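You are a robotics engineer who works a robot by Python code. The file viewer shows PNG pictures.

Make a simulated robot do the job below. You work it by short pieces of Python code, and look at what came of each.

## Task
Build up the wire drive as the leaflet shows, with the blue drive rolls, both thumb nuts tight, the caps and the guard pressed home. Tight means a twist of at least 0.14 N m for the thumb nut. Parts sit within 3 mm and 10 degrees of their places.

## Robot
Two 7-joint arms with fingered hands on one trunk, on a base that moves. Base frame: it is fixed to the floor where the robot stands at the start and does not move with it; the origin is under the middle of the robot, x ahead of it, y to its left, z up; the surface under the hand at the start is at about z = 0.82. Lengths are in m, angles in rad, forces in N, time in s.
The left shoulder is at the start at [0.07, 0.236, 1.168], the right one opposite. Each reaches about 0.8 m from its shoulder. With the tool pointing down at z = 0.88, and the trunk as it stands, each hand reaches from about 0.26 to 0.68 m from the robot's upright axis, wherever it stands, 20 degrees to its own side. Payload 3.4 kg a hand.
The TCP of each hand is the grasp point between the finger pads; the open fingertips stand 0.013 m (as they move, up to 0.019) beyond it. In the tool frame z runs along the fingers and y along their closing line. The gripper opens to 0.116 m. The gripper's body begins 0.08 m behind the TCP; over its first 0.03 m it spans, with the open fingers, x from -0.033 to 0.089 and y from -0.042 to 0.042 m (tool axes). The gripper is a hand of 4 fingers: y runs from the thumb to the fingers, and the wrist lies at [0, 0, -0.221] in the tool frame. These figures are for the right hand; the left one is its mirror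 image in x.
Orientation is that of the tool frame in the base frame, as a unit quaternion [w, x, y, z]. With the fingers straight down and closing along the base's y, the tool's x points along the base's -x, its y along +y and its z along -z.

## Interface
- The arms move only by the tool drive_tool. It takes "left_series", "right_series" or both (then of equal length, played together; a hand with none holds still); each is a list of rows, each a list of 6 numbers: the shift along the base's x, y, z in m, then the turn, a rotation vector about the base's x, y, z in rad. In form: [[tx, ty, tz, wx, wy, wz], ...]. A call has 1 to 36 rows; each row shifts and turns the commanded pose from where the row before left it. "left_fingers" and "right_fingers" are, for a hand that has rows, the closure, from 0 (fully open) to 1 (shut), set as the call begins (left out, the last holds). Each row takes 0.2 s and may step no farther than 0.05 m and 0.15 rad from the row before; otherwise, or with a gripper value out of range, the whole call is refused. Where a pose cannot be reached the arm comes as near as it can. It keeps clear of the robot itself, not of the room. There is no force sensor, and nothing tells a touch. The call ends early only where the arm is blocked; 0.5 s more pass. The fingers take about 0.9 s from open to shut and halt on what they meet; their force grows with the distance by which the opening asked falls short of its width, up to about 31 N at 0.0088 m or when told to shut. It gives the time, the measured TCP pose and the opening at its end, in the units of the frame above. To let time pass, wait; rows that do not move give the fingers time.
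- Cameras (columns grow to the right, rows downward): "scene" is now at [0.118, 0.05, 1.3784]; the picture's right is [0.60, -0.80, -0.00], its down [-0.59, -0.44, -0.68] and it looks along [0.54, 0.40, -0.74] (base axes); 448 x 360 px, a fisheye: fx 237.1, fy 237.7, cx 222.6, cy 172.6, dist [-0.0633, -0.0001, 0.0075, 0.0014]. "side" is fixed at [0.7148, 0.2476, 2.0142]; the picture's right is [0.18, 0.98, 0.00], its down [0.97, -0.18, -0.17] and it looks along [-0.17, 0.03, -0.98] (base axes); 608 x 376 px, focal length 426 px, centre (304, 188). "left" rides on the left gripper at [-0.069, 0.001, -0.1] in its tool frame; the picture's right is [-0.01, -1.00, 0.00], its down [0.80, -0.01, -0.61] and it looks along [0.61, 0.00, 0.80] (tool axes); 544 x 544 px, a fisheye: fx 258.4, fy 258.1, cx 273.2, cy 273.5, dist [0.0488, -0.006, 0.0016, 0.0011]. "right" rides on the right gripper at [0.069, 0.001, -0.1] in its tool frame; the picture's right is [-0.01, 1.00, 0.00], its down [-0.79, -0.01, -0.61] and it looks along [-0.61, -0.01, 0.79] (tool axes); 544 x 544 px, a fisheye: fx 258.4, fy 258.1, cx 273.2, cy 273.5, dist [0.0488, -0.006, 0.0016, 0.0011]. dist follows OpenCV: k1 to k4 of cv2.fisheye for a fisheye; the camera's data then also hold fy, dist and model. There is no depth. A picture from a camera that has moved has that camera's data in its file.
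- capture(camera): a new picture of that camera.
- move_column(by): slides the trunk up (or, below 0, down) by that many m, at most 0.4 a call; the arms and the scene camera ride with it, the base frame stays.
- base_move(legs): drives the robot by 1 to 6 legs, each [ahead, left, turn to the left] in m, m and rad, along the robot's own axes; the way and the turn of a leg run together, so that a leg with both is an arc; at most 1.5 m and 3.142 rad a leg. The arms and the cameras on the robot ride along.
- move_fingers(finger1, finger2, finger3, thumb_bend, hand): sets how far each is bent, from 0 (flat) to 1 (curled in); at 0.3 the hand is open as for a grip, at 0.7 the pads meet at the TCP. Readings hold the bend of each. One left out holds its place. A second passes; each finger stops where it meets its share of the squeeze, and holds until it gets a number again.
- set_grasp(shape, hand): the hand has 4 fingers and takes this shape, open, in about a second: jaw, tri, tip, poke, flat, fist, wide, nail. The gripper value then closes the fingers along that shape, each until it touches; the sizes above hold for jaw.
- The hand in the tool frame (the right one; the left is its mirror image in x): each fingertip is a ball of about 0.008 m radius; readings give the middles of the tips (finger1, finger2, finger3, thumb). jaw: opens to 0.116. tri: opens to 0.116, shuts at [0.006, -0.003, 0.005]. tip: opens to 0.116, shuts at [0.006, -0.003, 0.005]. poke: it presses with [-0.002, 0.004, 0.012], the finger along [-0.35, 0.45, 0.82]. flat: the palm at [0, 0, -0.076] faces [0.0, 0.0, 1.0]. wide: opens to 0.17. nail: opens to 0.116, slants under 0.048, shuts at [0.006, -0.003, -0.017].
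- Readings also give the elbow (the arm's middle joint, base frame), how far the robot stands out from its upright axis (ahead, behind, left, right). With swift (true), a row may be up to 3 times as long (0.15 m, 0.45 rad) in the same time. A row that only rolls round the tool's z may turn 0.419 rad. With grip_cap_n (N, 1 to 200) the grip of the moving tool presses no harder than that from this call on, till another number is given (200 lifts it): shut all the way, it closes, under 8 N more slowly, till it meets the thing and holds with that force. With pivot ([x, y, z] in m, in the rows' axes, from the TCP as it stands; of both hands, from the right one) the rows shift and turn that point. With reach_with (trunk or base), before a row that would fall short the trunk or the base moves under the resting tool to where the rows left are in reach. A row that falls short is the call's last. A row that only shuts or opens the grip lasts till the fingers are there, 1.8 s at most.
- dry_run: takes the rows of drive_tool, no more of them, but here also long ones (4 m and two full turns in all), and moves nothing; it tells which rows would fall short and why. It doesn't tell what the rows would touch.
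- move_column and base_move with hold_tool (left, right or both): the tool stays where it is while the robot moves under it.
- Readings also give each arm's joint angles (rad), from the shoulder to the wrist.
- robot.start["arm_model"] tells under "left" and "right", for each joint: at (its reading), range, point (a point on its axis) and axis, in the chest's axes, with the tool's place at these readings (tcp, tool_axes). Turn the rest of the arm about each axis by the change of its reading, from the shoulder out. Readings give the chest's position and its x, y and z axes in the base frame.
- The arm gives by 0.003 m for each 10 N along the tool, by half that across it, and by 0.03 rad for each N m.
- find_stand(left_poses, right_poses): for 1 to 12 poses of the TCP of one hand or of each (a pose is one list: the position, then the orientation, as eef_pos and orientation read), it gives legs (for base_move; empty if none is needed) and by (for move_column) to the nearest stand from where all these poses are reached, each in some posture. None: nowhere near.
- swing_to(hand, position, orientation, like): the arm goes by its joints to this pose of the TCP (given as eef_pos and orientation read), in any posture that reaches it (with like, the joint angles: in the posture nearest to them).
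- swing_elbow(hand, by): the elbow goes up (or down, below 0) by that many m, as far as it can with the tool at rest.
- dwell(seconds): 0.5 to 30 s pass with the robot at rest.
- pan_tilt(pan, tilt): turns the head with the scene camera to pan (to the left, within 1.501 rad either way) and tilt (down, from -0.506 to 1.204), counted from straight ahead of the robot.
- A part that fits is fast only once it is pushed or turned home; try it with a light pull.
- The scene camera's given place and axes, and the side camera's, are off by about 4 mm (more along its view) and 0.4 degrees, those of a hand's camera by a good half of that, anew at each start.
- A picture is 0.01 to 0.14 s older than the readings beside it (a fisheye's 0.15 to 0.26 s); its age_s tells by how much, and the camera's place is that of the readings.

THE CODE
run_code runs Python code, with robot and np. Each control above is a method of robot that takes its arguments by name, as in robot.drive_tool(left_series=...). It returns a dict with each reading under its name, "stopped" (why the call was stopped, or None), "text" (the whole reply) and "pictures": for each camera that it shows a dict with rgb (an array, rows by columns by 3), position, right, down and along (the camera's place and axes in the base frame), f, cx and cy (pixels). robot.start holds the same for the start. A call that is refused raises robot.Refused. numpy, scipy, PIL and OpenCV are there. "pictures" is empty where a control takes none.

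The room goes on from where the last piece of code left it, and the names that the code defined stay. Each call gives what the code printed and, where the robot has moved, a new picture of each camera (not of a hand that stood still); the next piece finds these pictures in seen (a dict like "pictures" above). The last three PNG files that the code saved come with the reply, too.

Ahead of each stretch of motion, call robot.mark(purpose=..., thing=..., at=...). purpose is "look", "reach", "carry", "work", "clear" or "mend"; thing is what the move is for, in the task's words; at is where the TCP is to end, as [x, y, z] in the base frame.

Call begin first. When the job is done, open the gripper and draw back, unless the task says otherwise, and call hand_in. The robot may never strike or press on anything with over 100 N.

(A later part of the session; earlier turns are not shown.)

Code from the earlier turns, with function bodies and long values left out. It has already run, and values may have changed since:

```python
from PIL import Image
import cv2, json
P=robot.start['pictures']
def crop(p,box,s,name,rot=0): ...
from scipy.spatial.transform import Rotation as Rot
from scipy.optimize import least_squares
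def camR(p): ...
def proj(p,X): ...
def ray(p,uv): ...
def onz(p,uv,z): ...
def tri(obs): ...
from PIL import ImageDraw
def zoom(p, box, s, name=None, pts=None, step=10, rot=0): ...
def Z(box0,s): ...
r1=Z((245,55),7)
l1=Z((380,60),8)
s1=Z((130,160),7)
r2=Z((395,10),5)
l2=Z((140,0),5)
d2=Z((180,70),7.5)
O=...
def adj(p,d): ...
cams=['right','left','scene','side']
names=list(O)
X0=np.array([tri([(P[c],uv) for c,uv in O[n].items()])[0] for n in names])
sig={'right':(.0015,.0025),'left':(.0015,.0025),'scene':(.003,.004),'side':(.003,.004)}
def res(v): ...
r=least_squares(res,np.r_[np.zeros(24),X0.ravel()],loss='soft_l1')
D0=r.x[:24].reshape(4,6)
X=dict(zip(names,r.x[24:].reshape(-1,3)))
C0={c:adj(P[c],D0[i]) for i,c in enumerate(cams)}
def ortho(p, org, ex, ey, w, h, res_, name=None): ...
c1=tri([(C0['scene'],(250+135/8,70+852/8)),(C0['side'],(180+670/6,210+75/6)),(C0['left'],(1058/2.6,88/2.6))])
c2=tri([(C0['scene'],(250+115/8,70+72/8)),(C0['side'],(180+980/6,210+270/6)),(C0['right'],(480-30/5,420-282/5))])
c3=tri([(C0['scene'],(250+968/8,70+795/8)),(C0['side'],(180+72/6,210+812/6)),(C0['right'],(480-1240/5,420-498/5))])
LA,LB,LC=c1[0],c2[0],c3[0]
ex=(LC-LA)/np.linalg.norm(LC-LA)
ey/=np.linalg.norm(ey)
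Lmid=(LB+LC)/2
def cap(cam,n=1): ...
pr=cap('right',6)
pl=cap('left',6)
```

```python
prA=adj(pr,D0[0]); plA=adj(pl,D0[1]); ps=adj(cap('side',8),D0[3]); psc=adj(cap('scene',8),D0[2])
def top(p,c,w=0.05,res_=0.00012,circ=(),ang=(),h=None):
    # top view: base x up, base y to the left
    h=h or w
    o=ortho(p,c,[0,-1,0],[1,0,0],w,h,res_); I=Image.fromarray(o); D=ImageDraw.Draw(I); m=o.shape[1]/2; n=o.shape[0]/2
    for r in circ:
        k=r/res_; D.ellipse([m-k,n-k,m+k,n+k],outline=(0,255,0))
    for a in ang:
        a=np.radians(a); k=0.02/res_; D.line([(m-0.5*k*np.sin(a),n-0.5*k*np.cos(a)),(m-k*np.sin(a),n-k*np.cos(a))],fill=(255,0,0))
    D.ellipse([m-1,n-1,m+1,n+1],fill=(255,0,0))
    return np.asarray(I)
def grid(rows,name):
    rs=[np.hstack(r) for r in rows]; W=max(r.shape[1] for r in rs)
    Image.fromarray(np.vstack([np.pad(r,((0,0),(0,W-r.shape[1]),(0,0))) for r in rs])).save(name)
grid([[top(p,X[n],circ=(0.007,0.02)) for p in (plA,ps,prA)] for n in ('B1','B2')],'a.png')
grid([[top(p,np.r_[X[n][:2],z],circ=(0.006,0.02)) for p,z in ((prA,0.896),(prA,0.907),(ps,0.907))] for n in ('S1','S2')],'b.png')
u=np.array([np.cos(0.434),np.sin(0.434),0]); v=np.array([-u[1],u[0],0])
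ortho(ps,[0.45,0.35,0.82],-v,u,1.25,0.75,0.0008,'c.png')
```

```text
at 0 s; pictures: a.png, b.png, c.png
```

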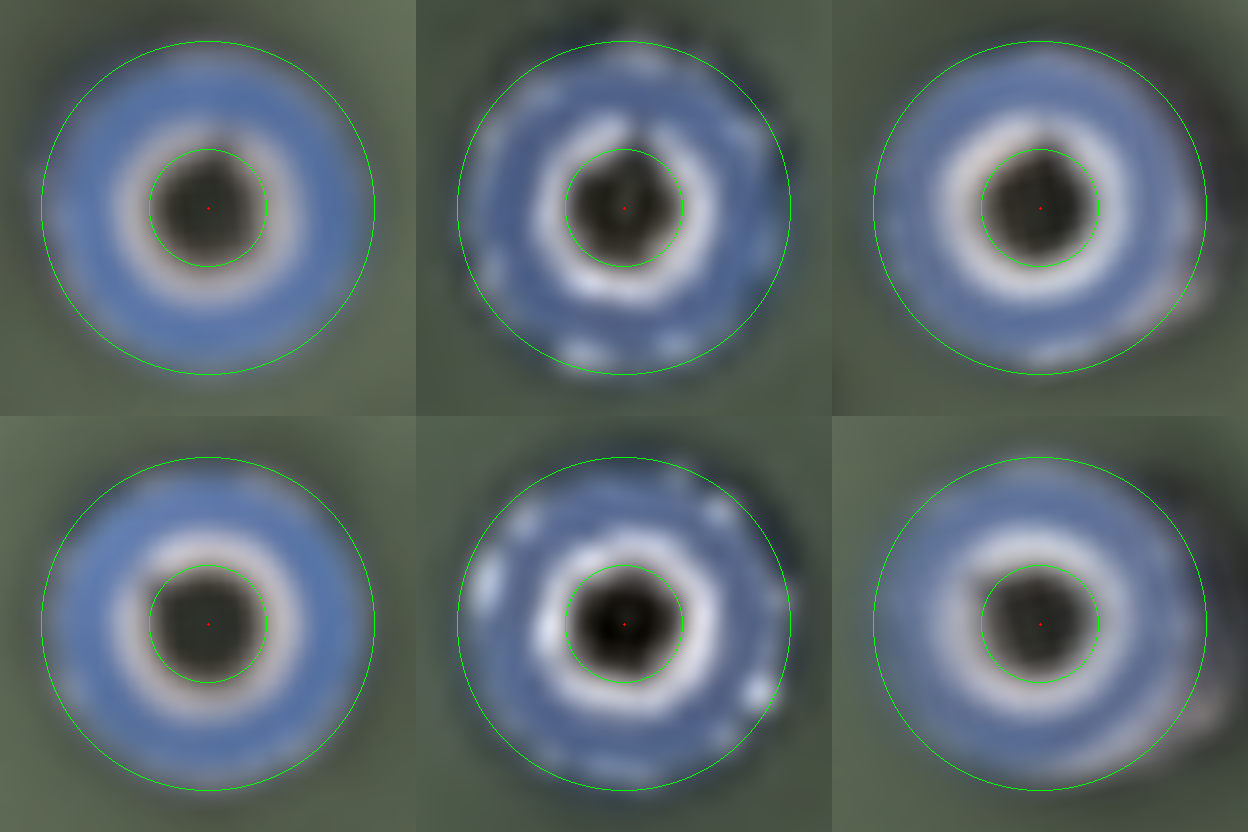

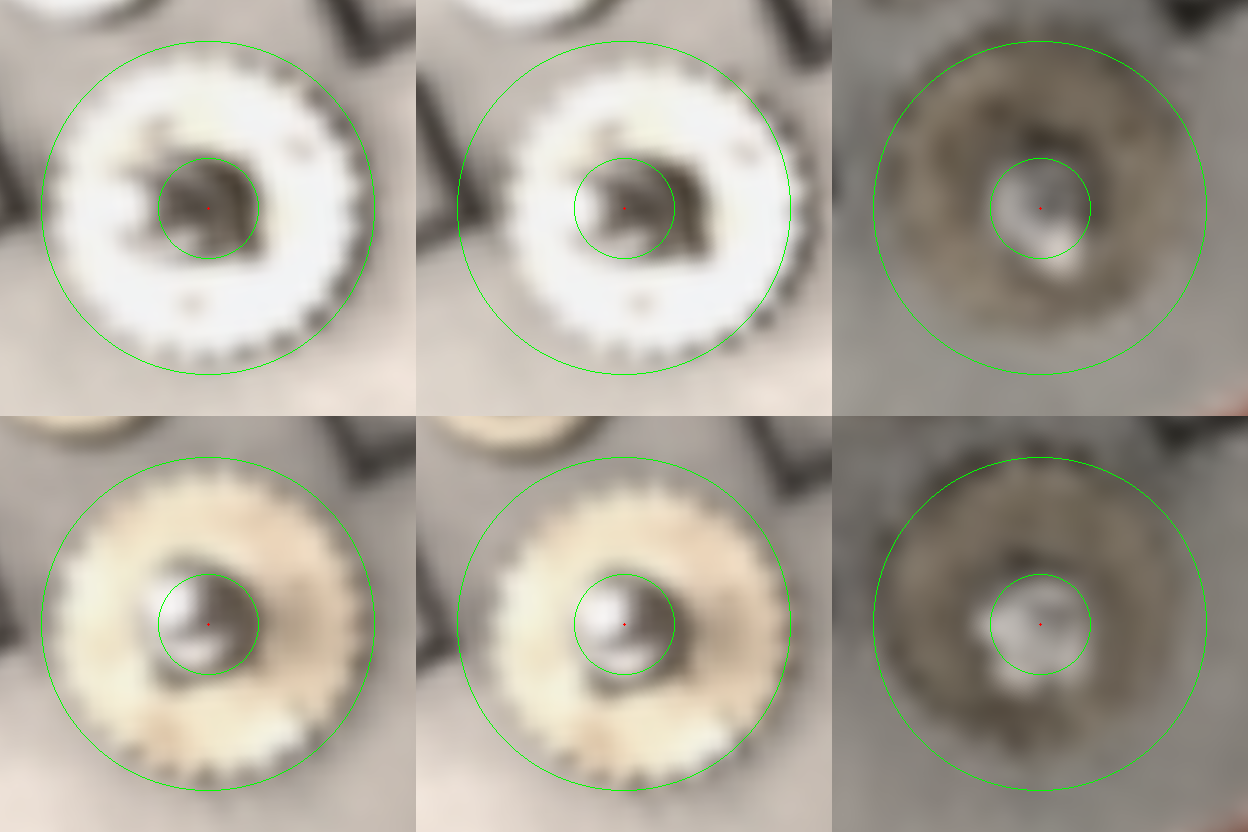

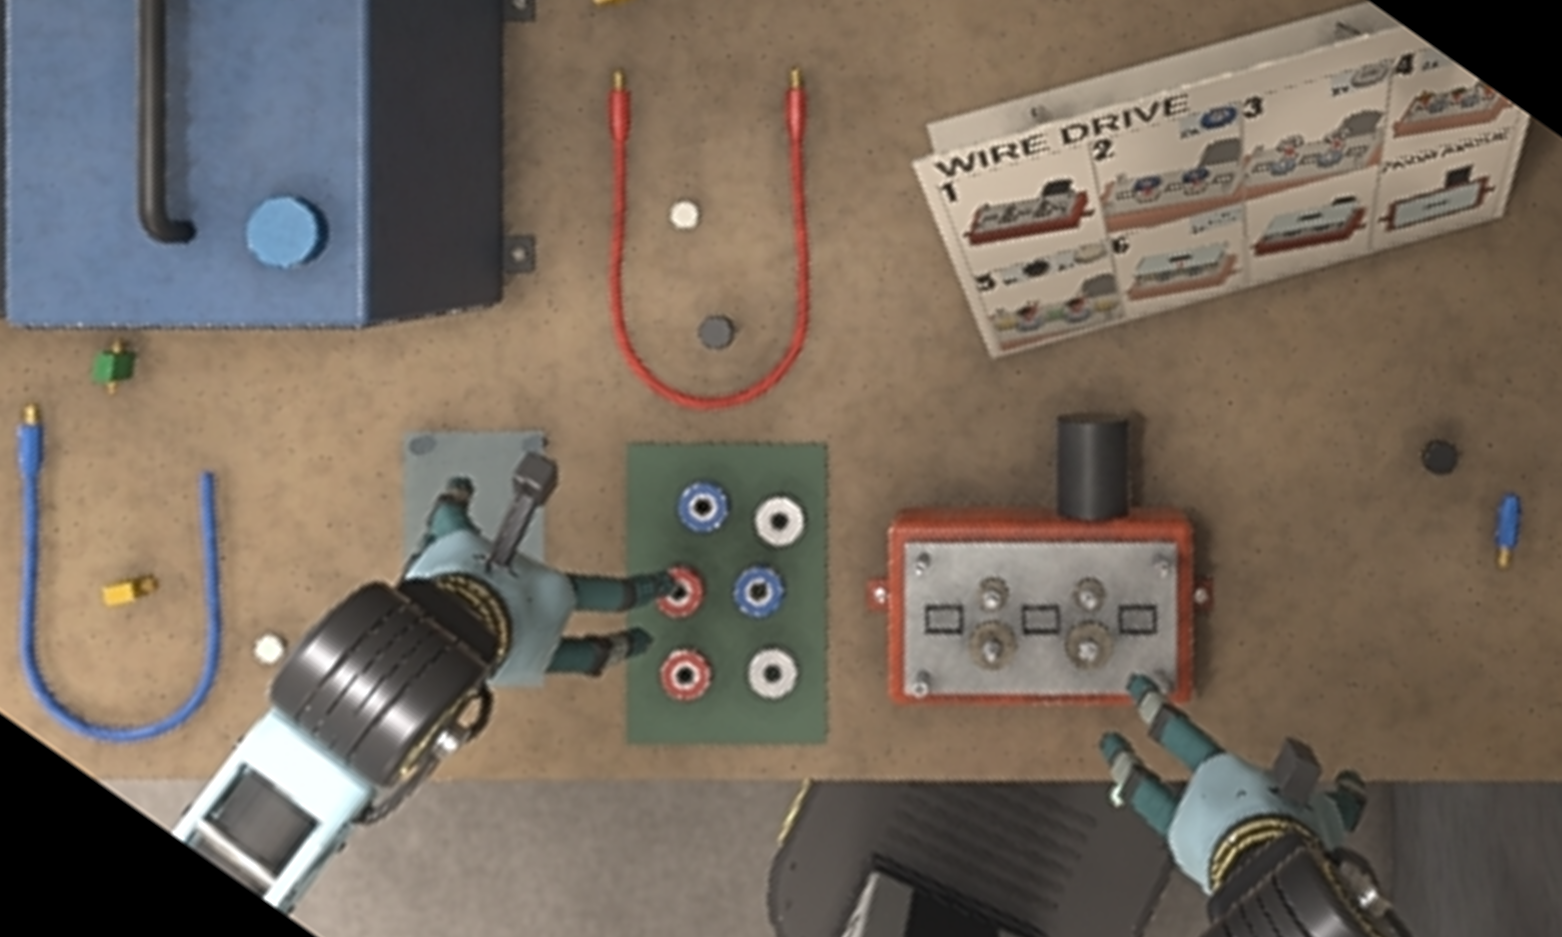

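```python
robot.mark(purpose='reach',thing='blue drive roll',at=[0.355,0.325,0.83])
R_=robot.set_grasp(shape='tip',hand='left')
print(R_['text'])
```

```text
time: 0.9
left_eef_pos: [0.4042, 0.428, 1.1299]
left_orientation: [0.0, 0.0, 1.0, -0.001]
left_width: 0.1158
left_shape: tip
left_bend: [0.3, 0.3, 0.3, 0.3]
left_fingertips: [[-0.0182, 0.0653, 0.0045], [0.0187, 0.0656, 0.0046], [0.0183, -0.0661, 0.0055], [-0.0187, -0.0662, 0.0051]]
left_joint angles: [-0.065, 2.046, 0.291, 1.696, -1.068, 1.705, -1.325]
left_elbow: [0.1048, 0.4742, 1.2964]
right_eef_pos: [0.4738, 0.018, 1.1532]
right_orientation: [-0.001, 0.0, 1.0, -0.001]
right_width: 0.1158
right_shape: jaw
right_bend: [0.3, 0.3, 0.3, 0.3]
right_fingertips: [[0.0187, 0.0661, 0.0054], [-0.0191, 0.066, 0.0056], [-0.0197, -0.0661, 0.0044], [0.0184, -0.066, 0.0049]]
right_joint angles: [1.815, 0.049, -1.204, 1.138, 1.648, -2.012, -0.419]
right_elbow: [0.3372, -0.224, 1.2454]
trunk travel left (down, up): [-0.675, 0.265]
robot x, y, heading: [0.0001, -0.0012, 0.003]
stands out: [0.521, 0.263, 0.547, 0.297]
chest position: [0.0031, 0.0019, 1.1688]
chest axes: [[1.0, 0.0, -0.0026], [0.0, 1.0, -0.0016], [0.0026, 0.0016, 1.0]]
head pan, tilt: [0.637, 0.824]
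at 1 s; pictures: scene, side
```

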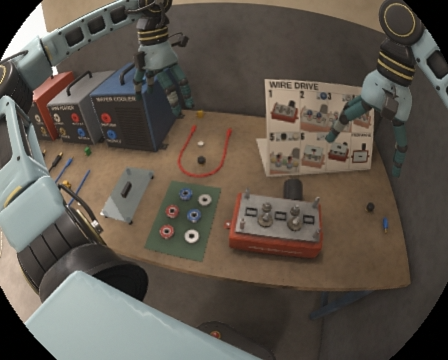

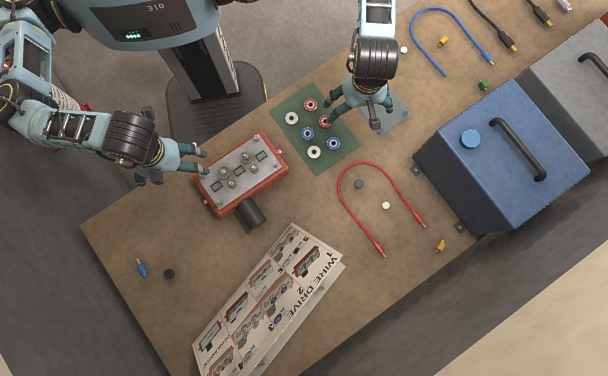

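```python
R0=Rot.from_rotvec([0,np.pi,0])
def Ry(yaw): return Rot.from_euler('z',yaw,degrees=True)*R0
def q2R(q): return Rot.from_quat([q[1],q[2],q[3],q[0]])
def R2q(R): q=R.as_quat(); return [float(q[3]),float(q[0]),float(q[1]),float(q[2])]
def yawof(R): x=R.apply([-1,0,0]); return np.degrees(np.arctan2(x[1],x[0]))
LAST=R_
CMD={'left':[np.array([0.4044,0.4281,1.1297]),0.0],'right':[np.array([0.474,0.0179,1.1537]),0.0]}
def meas(h,r=None):
    r=r or LAST; return np.array(r[h+'_eef_pos']),q2R(r[h+'_orientation'])
def status(h):
    p,R=meas(h); z=R.apply([0,0,1])
    print(h,'t',LAST['time'],'pos',p,'err mm',np.round((p-CMD[h][0])*1e3,1),'yaw %.1f (cmd %.1f)'%(yawof(R),CMD[h][1]),'tilt',np.round(np.degrees(z[:2]),1),'w',LAST[h+'_width'],'stopped',LAST['stopped'])
    print('   tips',LAST[h+'_fingertips'],'bend',LAST[h+'_bend'],'q',LAST[h+'_joint angles'],'chest z',LAST['chest position'][2])
def path(h,wps,vmax=0.04,wmax=8.0,n=None,ease=True,smooth=0.0):
    # wps: list of (x,y,z,yaw); rounded corners, eased ends; returns rows and last point
    pts=np.array([np.r_[CMD[h][0],CMD[h][1]]]+[list(w) for w in wps],float)
    seg=np.diff(pts,axis=0); L=np.maximum(np.linalg.norm(seg[:,:3],axis=1)/vmax,np.abs(seg[:,3])/wmax)+1e-9
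    s=np.r_[0,np.cumsum(L)]; T=s[-1]
    def at(t): return np.stack([np.interp(t,s,pts[:,k]) for k in range(4)],-1)
    if n is None: n=int(np.ceil(T))+(2 if ease and T>1.5 else 0); n=max(n,1)
    w=np.ones(n)
    if ease and n>=4: w[0]=w[-1]=0.35; w[1]=w[-2]=0.75
    t=np.r_[0,np.cumsum(w)]/w.sum()*T
    Q=at(t)
    if smooth>0:
        for i in range(1,n):
            d=min(smooth,t[i],T-t[i]); Q[i]=at(np.linspace(t[i]-d,t[i]+d,21)).mean(0)
    d=np.diff(Q,axis=0)
    return [[float(a[0]),float(a[1]),float(a[2]),0.,0.,float(np.radians(a[3]))] for a in d],pts[-1]
def go(left=None,right=None,lf=None,rf=None,dry=False,extra={},**kw):
    global LAST
    W={h:w for h,w in (('left',left),('right',right)) if w is not None}
    rows={h:path(h,w,**kw) for h,w in W.items()}
    n=max(len(r[0]) for r in rows.values())
    kw2=dict(kw); kw2['n']=n
    rows={h:path(h,w,**kw2) for h,w in W.items()}
    a={h+'_series':r[0] for h,r in rows.items()}
    if dry:
        r=robot.dry_run(**a); print(n,r['text']); return r
    if lf is not None: a['left_fingers']=lf
    if rf is not None: a['right_fingers']=rf
    LAST=robot.drive_tool(**a,**extra)
    for h,r in rows.items():
        CMD[h]=[r[1][:3].copy(),float(r[1][3])]; status(h)
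    if LAST['stopped']: print(LAST['text'])
    return LAST
def pin(c,yaw,z,off=(0.019,0.0)):
    # TCP such that the point at off (toward the left camera, then to its left) lies over c
    a=np.radians(yaw); d=np.array([np.cos(a),np.sin(a)]); e=np.array([-d[1],d[0]])
    p=np.asarray(c)[:2]-off[0]*d-off[1]*e
    return (p[0],p[1],z,yaw)
go(left=[pin(X['B1'],8,0.90),pin(X['B1'],8,0.83),pin(X['B1'],8,0.93),pin(X['S1'],-115,0.95),pin(X['S1'],-115,0.91)],right=[(0.52,-0.2,1.08,0)],dry=True,vmax=0.05,wmax=8.5)
```

```text
26 every row is in reach
left fingertips at the last pose, as now bent (base frame): [[0.473, 0.117, 0.907], [0.489, 0.151, 0.907], [0.369, 0.207, 0.907], [0.353, 0.172, 0.907]]
right fingertips at the last pose, as now bent (base frame): [[0.5, -0.136, 1.077], [0.538, -0.136, 1.077], [0.538, -0.268, 1.077], [0.5, -0.268, 1.077]]
at 1 s; pictures: scene, side
```

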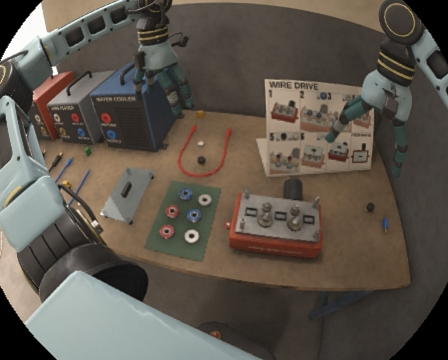

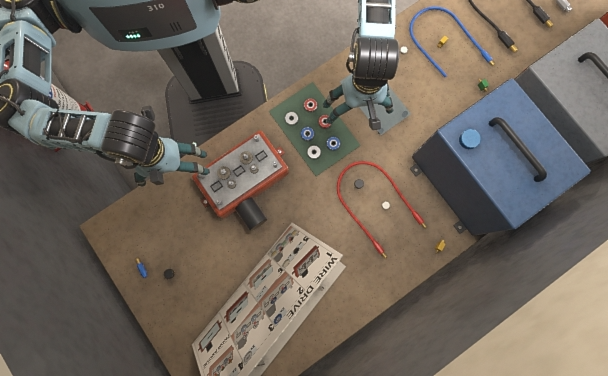

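```python
print(onz(C0['side'],(80,228),0.813))
robot.mark(purpose='reach',thing='blue drive roll',at=list(pin(X['B1'],8,0.828)[:3]))
go(left=[pin(X['B1'],8,0.95),pin(X['B1'],8,0.875)],right=[(0.53,-0.17,1.10,0)],lf=0.55,smooth=1.5)
```

```text
[ 0.509  -0.3564  0.813 ]
left t 4.4 pos [0.3343 0.3204 0.8759] err mm [-2.4 -1.7  0.9] yaw 8.0 (cmd 8.0) tilt [ 0.1 -0.2] w 0.0525 stopped None
   tips [[-0.0189, 0.0338, 0.004], [0.0196, 0.0336, 0.0041], [0.0193, -0.0334, 0.0037], [-0.0195, -0.0338, 0.0049]] bend [0.52, 0.52, 0.52, 0.52] q [-0.354, 1.745, 0.037, 2.321, -1.674, 1.22, -0.628] chest z 1.168
right t 4.4 pos [ 0.5297 -0.1725  1.1007] err mm [-0.3 -2.5  0.7] yaw -0.0 (cmd 0.0) tilt [-0.1 -0.1] w 0.1158 stopped None
   tips [[0.0187, 0.0661, 0.0054], [-0.0191, 0.066, 0.0056], [-0.0197, -0.0661, 0.0044], [0.0184, -0.066, 0.0049]] bend [0.3, 0.3, 0.3, 0.3] q [1.857, 0.583, -1.508, 1.353, 1.761, -1.836, -0.768] chest z 1.168
at 4 s; pictures: scene, right, left, side
```

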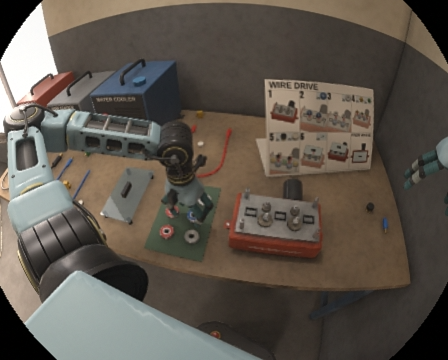

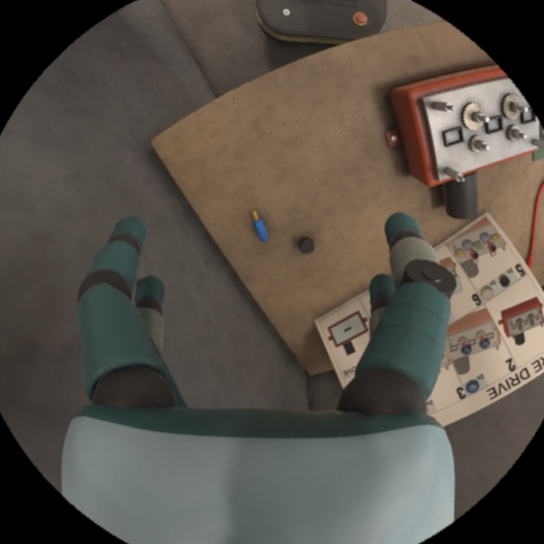

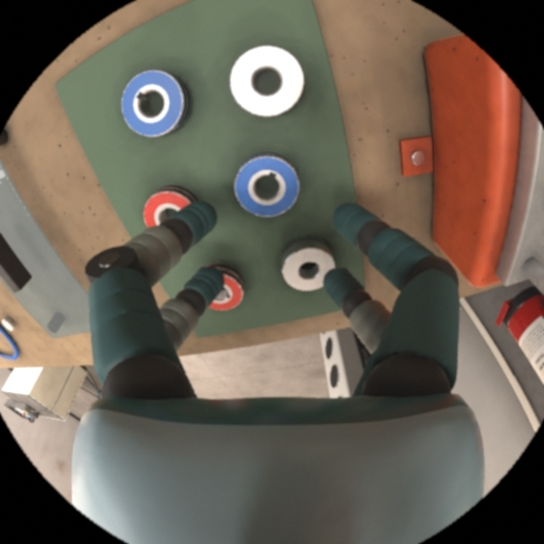

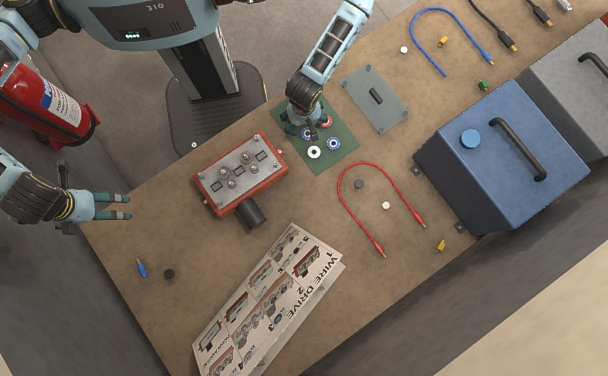

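```python
print(LAST['text'])
pl=cap('left',4); VIEWS={'start_l':plA,'a':pl}
def camtool(p,r,h):
    t,R=meas(h,r); return R.inv().apply(np.asarray(p['position'])-t), R.inv().as_matrix()@camR(p)
print(camtool(pl,LAST,'left')); print(camtool(P['left'],robot.start,'left'))
p=adj(pl,D0[1])
grid([[top(p,X[n],circ=(0.007,0.019),res_=0.0001) for n in ('B1','B2','W2')],[top(p,X[n],circ=(0.007,0.019),res_=0.0001) for n in ('W1','R1','R2')]],'a.png')
t,R=meas('left'); tips=t+R.apply(LAST['left_fingertips'])
zoom(pl,(130,130,420,350),5,'b.png',pts=np.r_[proj(pl,tips),proj(p,tips)])
```

```text
time: 4.4
left_eef_pos: [0.3343, 0.3204, 0.8759]
left_orientation: [0.001, -0.07, 0.998, -0.002]
left_width: 0.0525
left_shape: tip
left_bend: [0.52, 0.52, 0.52, 0.52]
left_fingertips: [[-0.0189, 0.0338, 0.004], [0.0196, 0.0336, 0.0041], [0.0193, -0.0334, 0.0037], [-0.0195, -0.0338, 0.0049]]
left_joint angles: [-0.354, 1.745, 0.037, 2.321, -1.674, 1.22, -0.628]
left_elbow: [0.1167, 0.5047, 1.2021]
right_eef_pos: [0.5297, -0.1725, 1.1007]
right_orientation: [-0.001, 0.0, 1.0, -0.001]
right_width: 0.1158
right_shape: jaw
right_bend: [0.3, 0.3, 0.3, 0.3]
right_fingertips: [[0.0187, 0.0661, 0.0054], [-0.0191, 0.066, 0.0056], [-0.0197, -0.0661, 0.0044], [0.0184, -0.066, 0.0049]]
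right_joint angles: [1.857, 0.583, -1.508, 1.353, 1.761, -1.836, -0.768]
right_elbow: [0.3002, -0.3636, 1.2392]
left joints allow a turn about the tool's z of: [2.269, -3.491]
right joints allow a turn about the tool's z of: [3.84, -2.094]
trunk travel left (down, up): [-0.675, 0.265]
robot x, y, heading: [0.0001, -0.0012, 0.003]
stands out: [0.58, 0.263, 0.577, 0.429]
chest position: [0.0028, 0.0012, 1.168]
chest axes: [[1.0, 0.0, -0.0024], [0.0, 1.0, -0.0007], [0.0024, 0.0007, 1.0]]
head pan, tilt: [0.637, 0.824]
(array([-0.07  ,  0.0002, -0.1001]), array([[-0.0092,  0.7947,  0.607 ],
       [-1.    , -0.0077, -0.005 ],
       [ 0.0007, -0.607 ,  0.7947]]))
(array([-0.0696,  0.0014, -0.0993]), array([[-0.0085,  0.7944,  0.6073],
       [-1.    , -0.0072, -0.0046],
       [ 0.0007, -0.6073,  0.7945]]))
at 4 s; pictures: a.png, b.png
```

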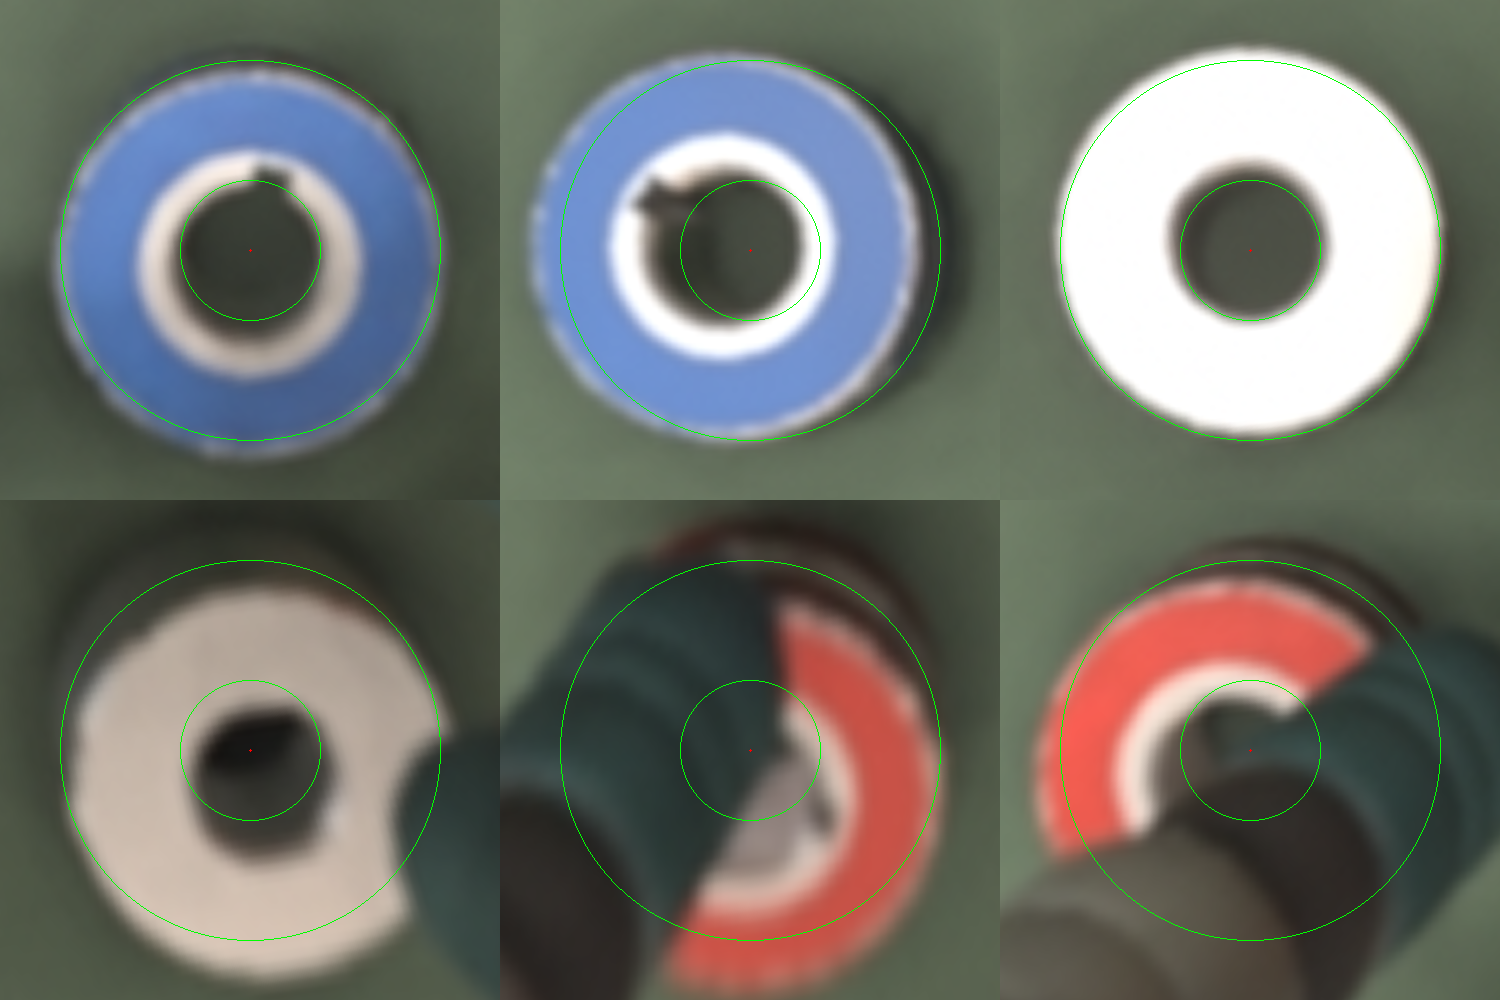

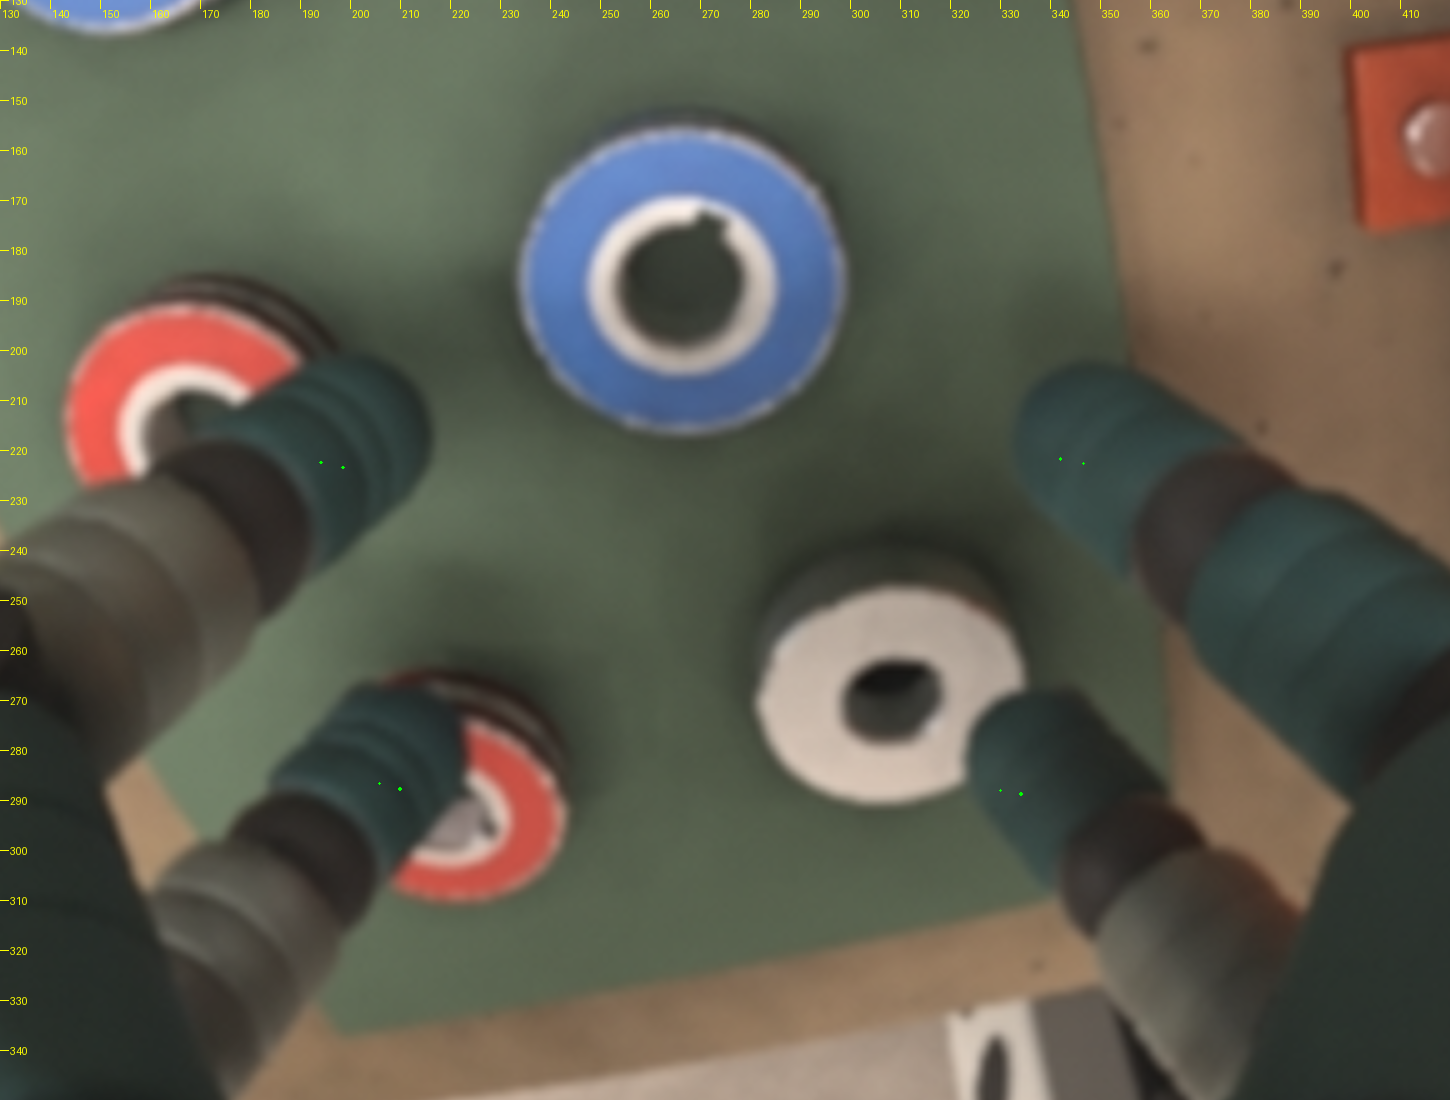

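```python
from scipy.ndimage import map_coordinates, gaussian_filter1d
def chan(p,kind):
    im=p.get('f32'); im=np.asarray(p['rgb'],np.float32) if im is None else im
    if kind=='lum': return im.mean(2)
    if kind=='R': return im[...,0]
    if kind=='B': return im[...,2]
    if kind=='R-B': return im[...,0]-im[...,2]
    if kind=='R-G': return im[...,0]-im[...,1]
def samp(img,uv): return map_coordinates(img,[uv[...,1],uv[...,0]],order=3,mode='nearest')
def circfit(p,c,r,kind='lum',sign=-1,w=0.003,angs=None,it=3,fixr=False,show=False):
    img=chan(p,kind); c=np.array(c,float)
    a=np.radians(np.arange(0,360,4.) if angs is None else np.asarray(angs,float)); dirs=np.stack([np.cos(a),np.sin(a),0*a],1)
    for k in range(it):
        rr=r+np.linspace(-w,w,61)
        G=c+dirs[:,None,:]*rr[None,:,None]
        g=gaussian_filter1d(samp(img,proj(p,G)),2,axis=1,order=1,mode='nearest')
        g=np.abs(g) if sign==0 else sign*g
        j=g.argmax(1); E=c+dirs*rr[j][:,None]; ok=(j>1)&(j<59)
        f=least_squares(lambda q:(np.linalg.norm(E[ok,:2]-q[:2],axis=1)-(r if fixr else q[2]))*1e3,np.r_[c[:2],r],loss='cauchy',f_scale=0.15,x_scale=1e-3)
        c[:2]=f.x[:2]; r=r if fixr else f.x[2]; w=max(w*0.6,0.0012)
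    if show: return c,r,np.median(np.abs(f.fun)),E[ok]
    return c,r,np.median(np.abs(f.fun))
OBS={}  # view -> {name:uv}
VW={'r0':('right',pr),'l0':('left',cap_l0) if False else ('left',adj(plA,np.zeros(6))),'sc0':('scene',P['scene']),'sd':('side',P['side']),'l1':('left',pl)}
l0=dict(P['left']); l0['rgb']=plA['rgb']; l0['f32']=plA['f32']; VW['l0']=('left',l0)
for vname,c in (('r0','right'),('l0','left'),('sc0','scene'),('sd','side')):
    OBS[vname]={n:np.array(O[n][c]) for n in O if c in O[n]}
OBS['l1']={}
for vn,pp in (('l1',adj(pl,D0[1])),('l0',plA),('r0',prA),('sd',ps),('sc0',psc)):
    for n in ('B1','B2','W2','W1'):
        c0=X[n]+[0,0,0.002 if vn=='l1' else 0]
        if n[0]=='B': c,r,e=circfit(pp,c0,0.011,'R',-1)
        else: c,r,e=circfit(pp,c0,0.019,'lum',-1)
        uv=proj(pp,c); print(vn,n,c,round(r,5),round(e,3),uv-OBS[vn].get(n,uv)); OBS[vn][n]=uv
zoom(pl,(30,0,480,200),3.4,'a.png')
```

```text
l1 B1 [0.3548 0.3248 0.8294] 0.01106 0.041 [0. 0.]
l1 B2 [0.3983 0.3954 0.8292] 0.01104 0.038 [0. 0.]
l1 W2 [0.4143 0.3335 0.8294] 0.01888 0.042 [0. 0.]
l1 W1 [0.2995 0.2868 0.8296] 0.01896 0.104 [0. 0.]
l0 B1 [0.355  0.3247 0.8274] 0.0114 0.083 [-0.0363  0.3633]
l0 B2 [0.3975 0.3937 0.8272] 0.01142 0.076 [-0.1548  0.1165]
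l0 W2 [0.4133 0.3333 0.8274] 0.01884 0.116 [0.0786 0.2632]
l0 W1 [0.3009 0.2879 0.8276] 0.01893 0.152 [-0.0794  0.1951]
r0 B1 [0.3558 0.3254 0.8274] 0.0113 0.13 [0.2828 0.3536]
r0 B2 [0.3982 0.3944 0.8272] 0.01142 0.218 [0.37   0.2749]
r0 W2 [0.4138 0.3338 0.8274] 0.01887 0.126 [0.1826 0.1817]
r0 W1 [0.3015 0.2879 0.8276] 0.01872 0.086 [0.0742 0.1124]
sd B1 [0.3551 0.3247 0.8274] 0.01093 0.127 [-0.0699 -0.1591]
sd B2 [0.3978 0.3932 0.8272] 0.01103 0.206 [-0.1141 -0.0181]
sd W2 [0.4131 0.3333 0.8274] 0.01866 0.202 [-0.0118 -0.0281]
sd W1 [0.301  0.2875 0.8276] 0.01886 0.212 [ 0.0356 -0.1292]
sc0 B1 [0.3553 0.3252 0.8274] 0.01149 0.444 [-0.1797 -0.0047]
sc0 B2 [0.3987 0.3941 0.8272] 0.01196 0.271 [ 0.1248 -0.21  ]
sc0 W2 [0.4139 0.3342 0.8274] 0.01872 0.444 [-0.1672 -0.0998]
sc0 W1 [0.3011 0.2881 0.8276] 0.01864 0.332 [-0.1421  0.0229]
at 4 s; pictures: a.png
```

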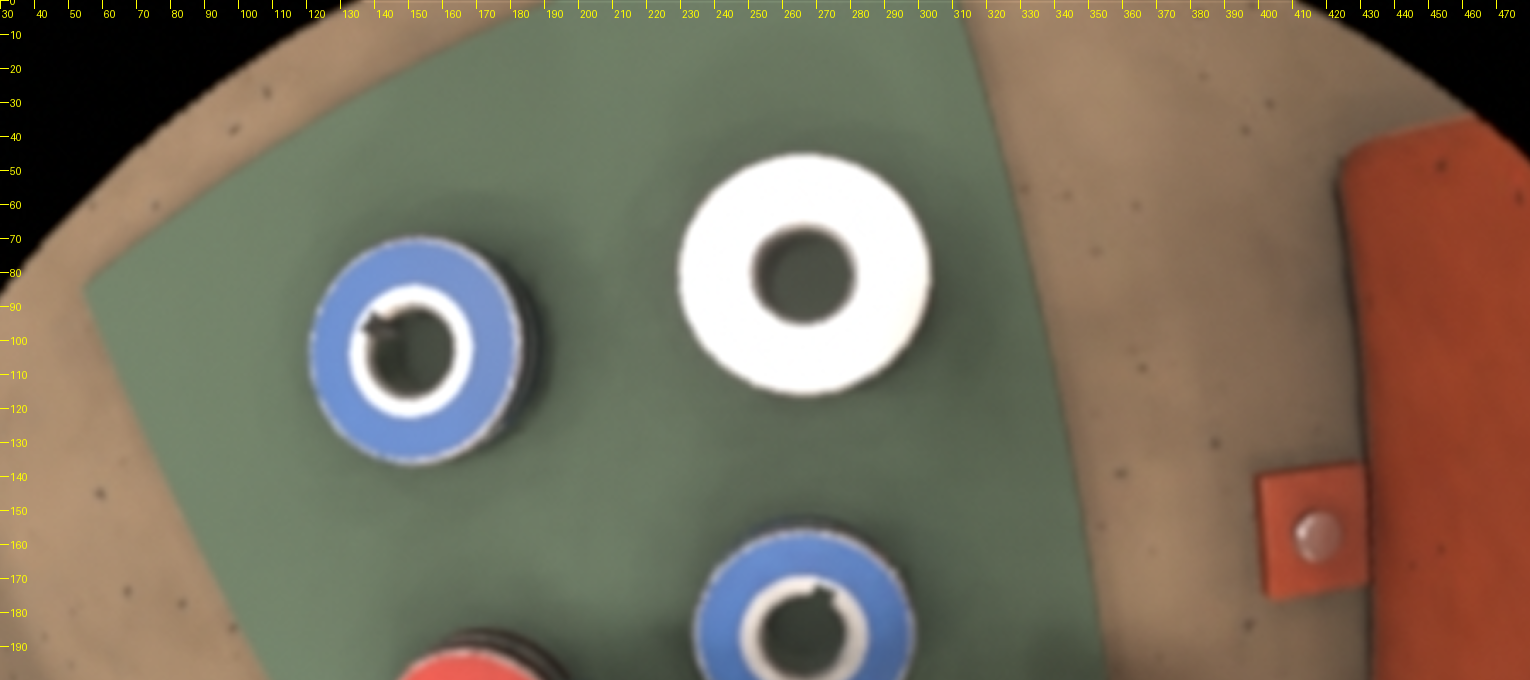

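```python
def imgcirc(p,c,r,angs,kind='lum',sign=1,w=4):
    img=chan(p,kind); c=np.array(c,float); a=np.radians(np.asarray(angs,float)); d=np.stack([np.cos(a),-np.sin(a)],1)
    for k in range(3):
        rr=r+np.linspace(-w,w,61); g=sign*gaussian_filter1d(samp(img,c+d[:,None]*rr[None,:,None]),2,axis=1,order=1,mode='nearest')
        E=c+d*rr[g.argmax(1)][:,None]
        f=least_squares(lambda q:np.linalg.norm(E-q[:2],axis=1)-q[2],np.r_[c,r],loss='cauchy',f_scale=0.3); c=f.x[:2]; r=f.x[2]; w=2.5
    return c,r,E
TB=[imgcirc(pl,(199.5,217),16.5,np.arange(-45,105,5),'R'),imgcirc(pl,(209,281.5),14.5,np.arange(-40,130,5),'R'),imgcirc(pl,(337.5,282.5),14.5,np.arange(55,215,5),'R'),imgcirc(pl,(348.5,218.5),16.5,np.arange(65,225,5),'R')]
for c,r,E in TB: print(c,r)
zoom(pl,(170,190,380,345),7,'a.png',pts=np.vstack([t[2] for t in TB]+[t[0] for t in TB]))
OBS['l1'].update(mat3=np.array([54,84.5]),mat4=np.array([197.5,337.5]))
MOUNT={'left':np.zeros(6),'right':np.zeros(6),'scene':np.zeros(6),'side':np.zeros(6)}
NOMC={'left':np.array([-0.0693,0.001,-0.0998])}
RC={'left':camtool(P['left'],robot.start,'left')[1],'right':camtool(P['right'],robot.start,'right')[1]}
TIPOBS=[]  # (camera, tool point, uv)
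nomt=np.array([[-0.019,0.0337,0.0042],[0.019,0.0337,0.0042],[0.019,-0.0337,0.0042],[-0.019,-0.0337,0.0042]])
for i in range(4): TIPOBS.append(('left',nomt[i],TB[i][0]))
def toolcam(h,adjust=True):
    q=dict(P[h]); q['position']=NOMC[h]; q['right'],q['down'],q['along']=RC[h].T
    return adj(q,MOUNT[h]) if adjust else q
def BA(tipsig=1.5,verbose=True,X_init=None):
    global X,VD
    vs=list(OBS); cs=list(MOUNT)
    cnt={}
    for vn in vs:
        for n in OBS[vn]: cnt[n]=cnt.get(n,0)+1
    ns=[n for n in cnt if cnt[n]>1]; ix={n:i for i,n in enumerate(ns)}
    X0=np.array([X[n] if n in X else tri([(adj(VW[vn][1],MOUNT[VW[vn][0]]),OBS[vn][n]) for vn in vs if n in OBS[vn]])[0] for n in ns])
    pack={vn:([ix[n] for n in OBS[vn] if n in ix],np.array([OBS[vn][n] for n in OBS[vn] if n in ix])) for vn in vs}
    def res(q,out=False):
        M=dict(zip(cs,q[:24].reshape(4,6))); V=q[24:24+6*len(vs)].reshape(-1,6); Xp=q[24+6*len(vs):].reshape(-1,3); r=[]
        for i,vn in enumerate(vs):
            c,p=VW[vn]; pp=adj(p,M[c]+V[i]); e=proj(pp,Xp[pack[vn][0]])-pack[vn][1]
            if out: print(vn,'rms %.2f max %.2f'%(np.sqrt((e**2).mean()),np.abs(e).max()),np.round(V[i]*1e3,1))
            r+= [e.ravel()/0.3,V[i,:3]/0.0004,V[i,3:]/0.001]
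        for c in cs: r+=[M[c][:3]/sig[c][0],M[c][3:]/sig[c][1]]
        for c,pt,uv in TIPOBS:
            e=proj(adj(toolcam(c,False),M[c]),pt)-uv; r.append(e/tipsig)
            if out: print('tip',np.round(e,1))
        return np.concatenate(r)
    f=least_squares(res,np.r_[np.concatenate([MOUNT[c] for c in cs]),np.zeros(6*len(vs)),X0.ravel()],loss='soft_l1',x_scale=1e-3)
    q=f.x
    for c,m in zip(cs,q[:24].reshape(4,6)): MOUNT[c]=m.copy()
    VD=dict(zip(vs,q[24:24+6*len(vs)].reshape(-1,6))); X.update(dict(zip(ns,q[24+6*len(vs):].reshape(-1,3))))
    if verbose:
        res(q,True)
        for c in cs: print(c,np.round(MOUNT[c]*1e3,1))
    return ns
for ts in (50,1.5):
    ns=BA(ts)
    for n in ('B1','B2','W1','W2','mat3','mat4','S1','S2','G1'): print(n,X[n])
```

```text
[199.5288 217.4686] 16.894664545036424
[207.8398 281.7475] 15.952394900308365
[336.9357 281.9564] 14.124321465118307
[348.3572 217.7199] 15.679040811089173
r0 rms 0.14 max 0.47 [ 0.1 -0.  -0.  -0.1  0.2 -0.1]
l0 rms 0.19 max 0.69 [ 0.2  0.2 -0.3 -0.3  0.1  0.1]
sc0 rms 0.23 max 0.67 [-0.  -0.   0.1  0.1  0.2  0.2]
sd rms 0.24 max 1.03 [ 0.   0.   0.  -0.1 -0.   0.1]
l1 rms 0.10 max 0.32 [-0.  -0.1  0.3  0.1  0.3 -0.2]
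tip [-8.8  3. ]
tip [-5.3  3. ]
tip [-8.7  3.8]
tip [-8.9  3.7]
left [ 3.7  0.5  0.2 -1.6  6.5 -0.7]
right [ 1.  -0.1 -0.7 -0.9  1.2 -0.5]
scene [-0.4 -2.6 10.6  1.8  4.5  9.7]
side [ 0.7  1.8  1.2 -2.1 -0.2  1.6]
B1 [0.3564 0.3225 0.8339]
B2 [0.3984 0.3906 0.8339]
W1 [0.3028 0.2857 0.8339]
W2 [0.4139 0.331  0.8339]
mat3 [0.4155 0.4683 0.8212]
mat4 [0.1992 0.3682 0.8219]
S1 [0.4133 0.1444 0.9242]
S2 [0.4438 0.0791 0.9224]
G1 [0.4152 0.1846 0.8972]
r0 rms 0.14 max 0.48 [ 0.1 -0.1 -0.1 -0.   0.3 -0. ]
l0 rms 0.19 max 0.71 [ 0.2  0.2 -0.3 -0.4  0.2  0.1]
sc0 rms 0.23 max 0.71 [-0.  -0.   0.1  0.1  0.1  0.2]
sd rms 0.25 max 1.05 [ 0.   0.   0.  -0.   0.1  0.1]
l1 rms 0.10 max 0.32 [-0.  -0.3  0.3  0.2  0.4 -0.3]
tip [-0.9 -0.7]
tip [1.4 0.2]
tip [-1.6  1. ]
tip [-0.7  0.6]
left [-0.2  1.9  0.6 -2.7  6.6 -0.8]
right [ 3.6 -0.9 -1.9 -0.   2.1 -0.2]
scene [-2.8 -3.3 10.1  1.6  2.4 10.6]
side [ 1.7  1.2  0.4 -0.7  1.4  1.4]
B1 [0.3544 0.3261 0.8341]
B2 [0.3965 0.3943 0.8341]
W1 [0.3007 0.2892 0.8342]
W2 [0.412  0.3346 0.834 ]
mat3 [0.4136 0.472  0.8214]
mat4 [0.197  0.3718 0.8224]
S1 [0.4116 0.1476 0.9243]
S2 [0.4421 0.0822 0.9225]
G1 [0.4134 0.1879 0.8973]
at 4 s; pictures: a.png
```

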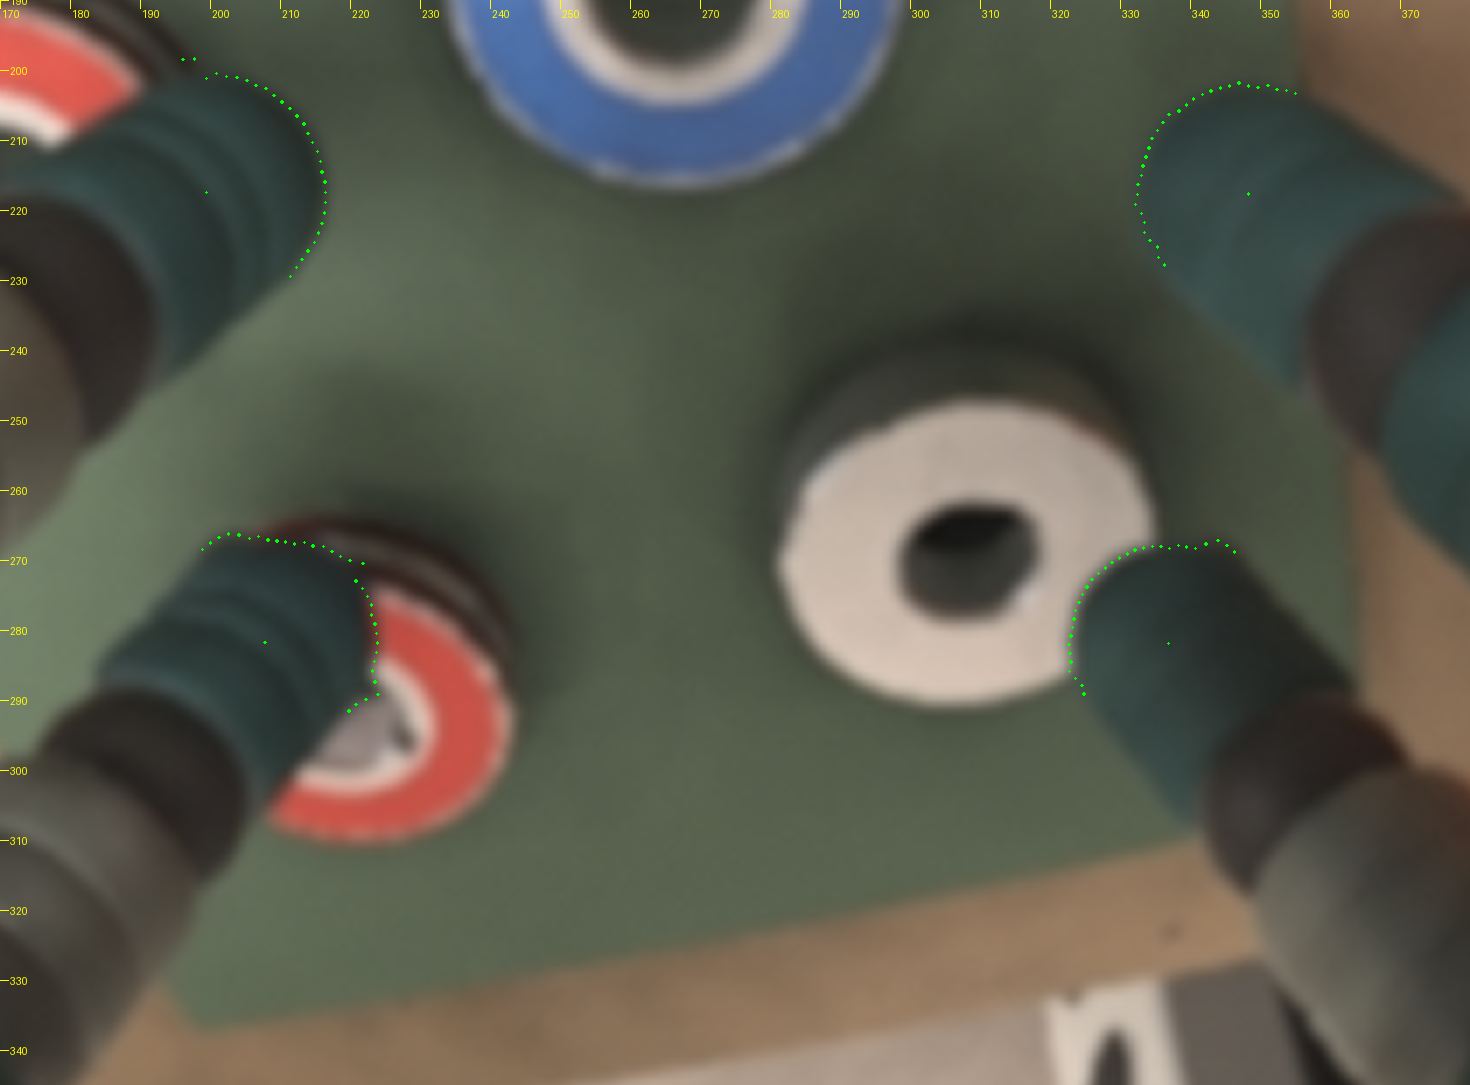

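```python
tc=toolcam('left')
def onx(p,uv,x):
    d=ray(p,uv); o=np.asarray(p['position']); return o+d*(x-o[0])/d[0]
for nm,uv in (('tip',(199.5,217.5)),('dj',(177,238)),('mj',(112,262)),('tip',(348.4,217.7)),('dj',(372,238)),('mj',(432,272))): print(nm,onx(tc,uv,-0.019))
for nm,uv in (('tip0.3',(136,220)),('dj',(128,236)),('mj',(106,264)),('tip0.3',(412,222)),('dj',(420,238)),('mj',(435,275))): print(nm,onx(tc,uv,-0.019))
def ctr(c,yaw,z): return (c[0],c[1],z,yaw)
for y0,y1 in ((-15,-138),(-25,-150),(-30,-160)):
    go(left=[ctr(X['B1'],y0,0.86),ctr(X['B1'],y0,0.836),ctr(X['B1'],y0,0.93),ctr(X['S1'],y1,0.96),ctr(X['S1'],y1,0.915)],dry=True,vmax=0.05,wmax=8.5)
for n in X: print(n,X[n])
```

```text
tip [-0.019   0.0331  0.0034]
dj [-0.019   0.0379 -0.015 ]
mj [-0.019   0.0592 -0.0313]
tip [-0.019  -0.0342  0.0049]
dj [-0.019  -0.0396 -0.0134]
mj [-0.019  -0.056  -0.0358]
tip0.3 [-0.019   0.0653  0.0035]
dj [-0.019   0.0618 -0.0121]
mj [-0.019   0.0612 -0.0325]
tip0.3 [-0.019  -0.0673  0.0046]
dj [-0.019  -0.0635 -0.0113]
mj [-0.019  -0.0563 -0.0375]
23 every row is in reach
left fingertips at the last pose, as now bent (base frame): [[0.419, 0.109, 0.912], [0.447, 0.134, 0.912], [0.402, 0.185, 0.912], [0.374, 0.159, 0.911]]
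24 every row is in reach
left fingertips at the last pose, as now bent (base frame): [[0.411, 0.109, 0.912], [0.444, 0.128, 0.912], [0.41, 0.186, 0.912], [0.377, 0.168, 0.911]]
26 left hand would fall short: row 24 (row 24: joint 1, 7 at its end (1 is at the shoulder); short by 0.011 m and 0.14 rad; another posture of the arm reaches the last pose; with reach_with the robot looks for a place from which the rows are in reach)
left fingertips at the last pose, as now bent (base frame): [[0.405, 0.108, 0.912], [0.441, 0.121, 0.912], [0.418, 0.185, 0.912], [0.382, 0.172, 0.911]]
G1 [0.4134 0.1879 0.8973]
G2 [0.4437 0.122  0.8977]
G3 [0.4741 0.0569 0.8979]
S1 [0.4116 0.1476 0.9243]
S2 [0.4421 0.0822 0.9225]
P1 [0.4453 0.163  0.9206]
P2 [0.4758 0.0975 0.921 ]
postFL [0.367  0.184  0.9329]
postBL [0.4475 0.2212 0.932 ]
postFR [0.4398 0.0244 0.9313]
postBR [0.521  0.0612 0.9313]
plFL [0.35   0.1911 0.893 ]
plBL [0.4524 0.2387 0.8932]
plBR [0.5367 0.0528 0.8939]
plFR [0.4343 0.0071 0.896 ]
W1 [0.3007 0.2892 0.8342]
W2 [0.412  0.3346 0.834 ]
B1 [0.3544 0.3261 0.8341]
B2 [0.3965 0.3943 0.8341]
R1 [0.2702 0.3512 0.8328]
R2 [0.3276 0.3838 0.8332]
mat1 [0.2643 0.227  0.8212]
mat2 [0.4812 0.3277 0.8217]
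mat3 [0.4136 0.472  0.8214]
mat4 [0.197  0.3718 0.8224]
nut1 [0.5267 0.4416 0.84  ]
cap1 [0.5985 0.5056 0.827 ]
at 4 s; pictures: scene, side
```

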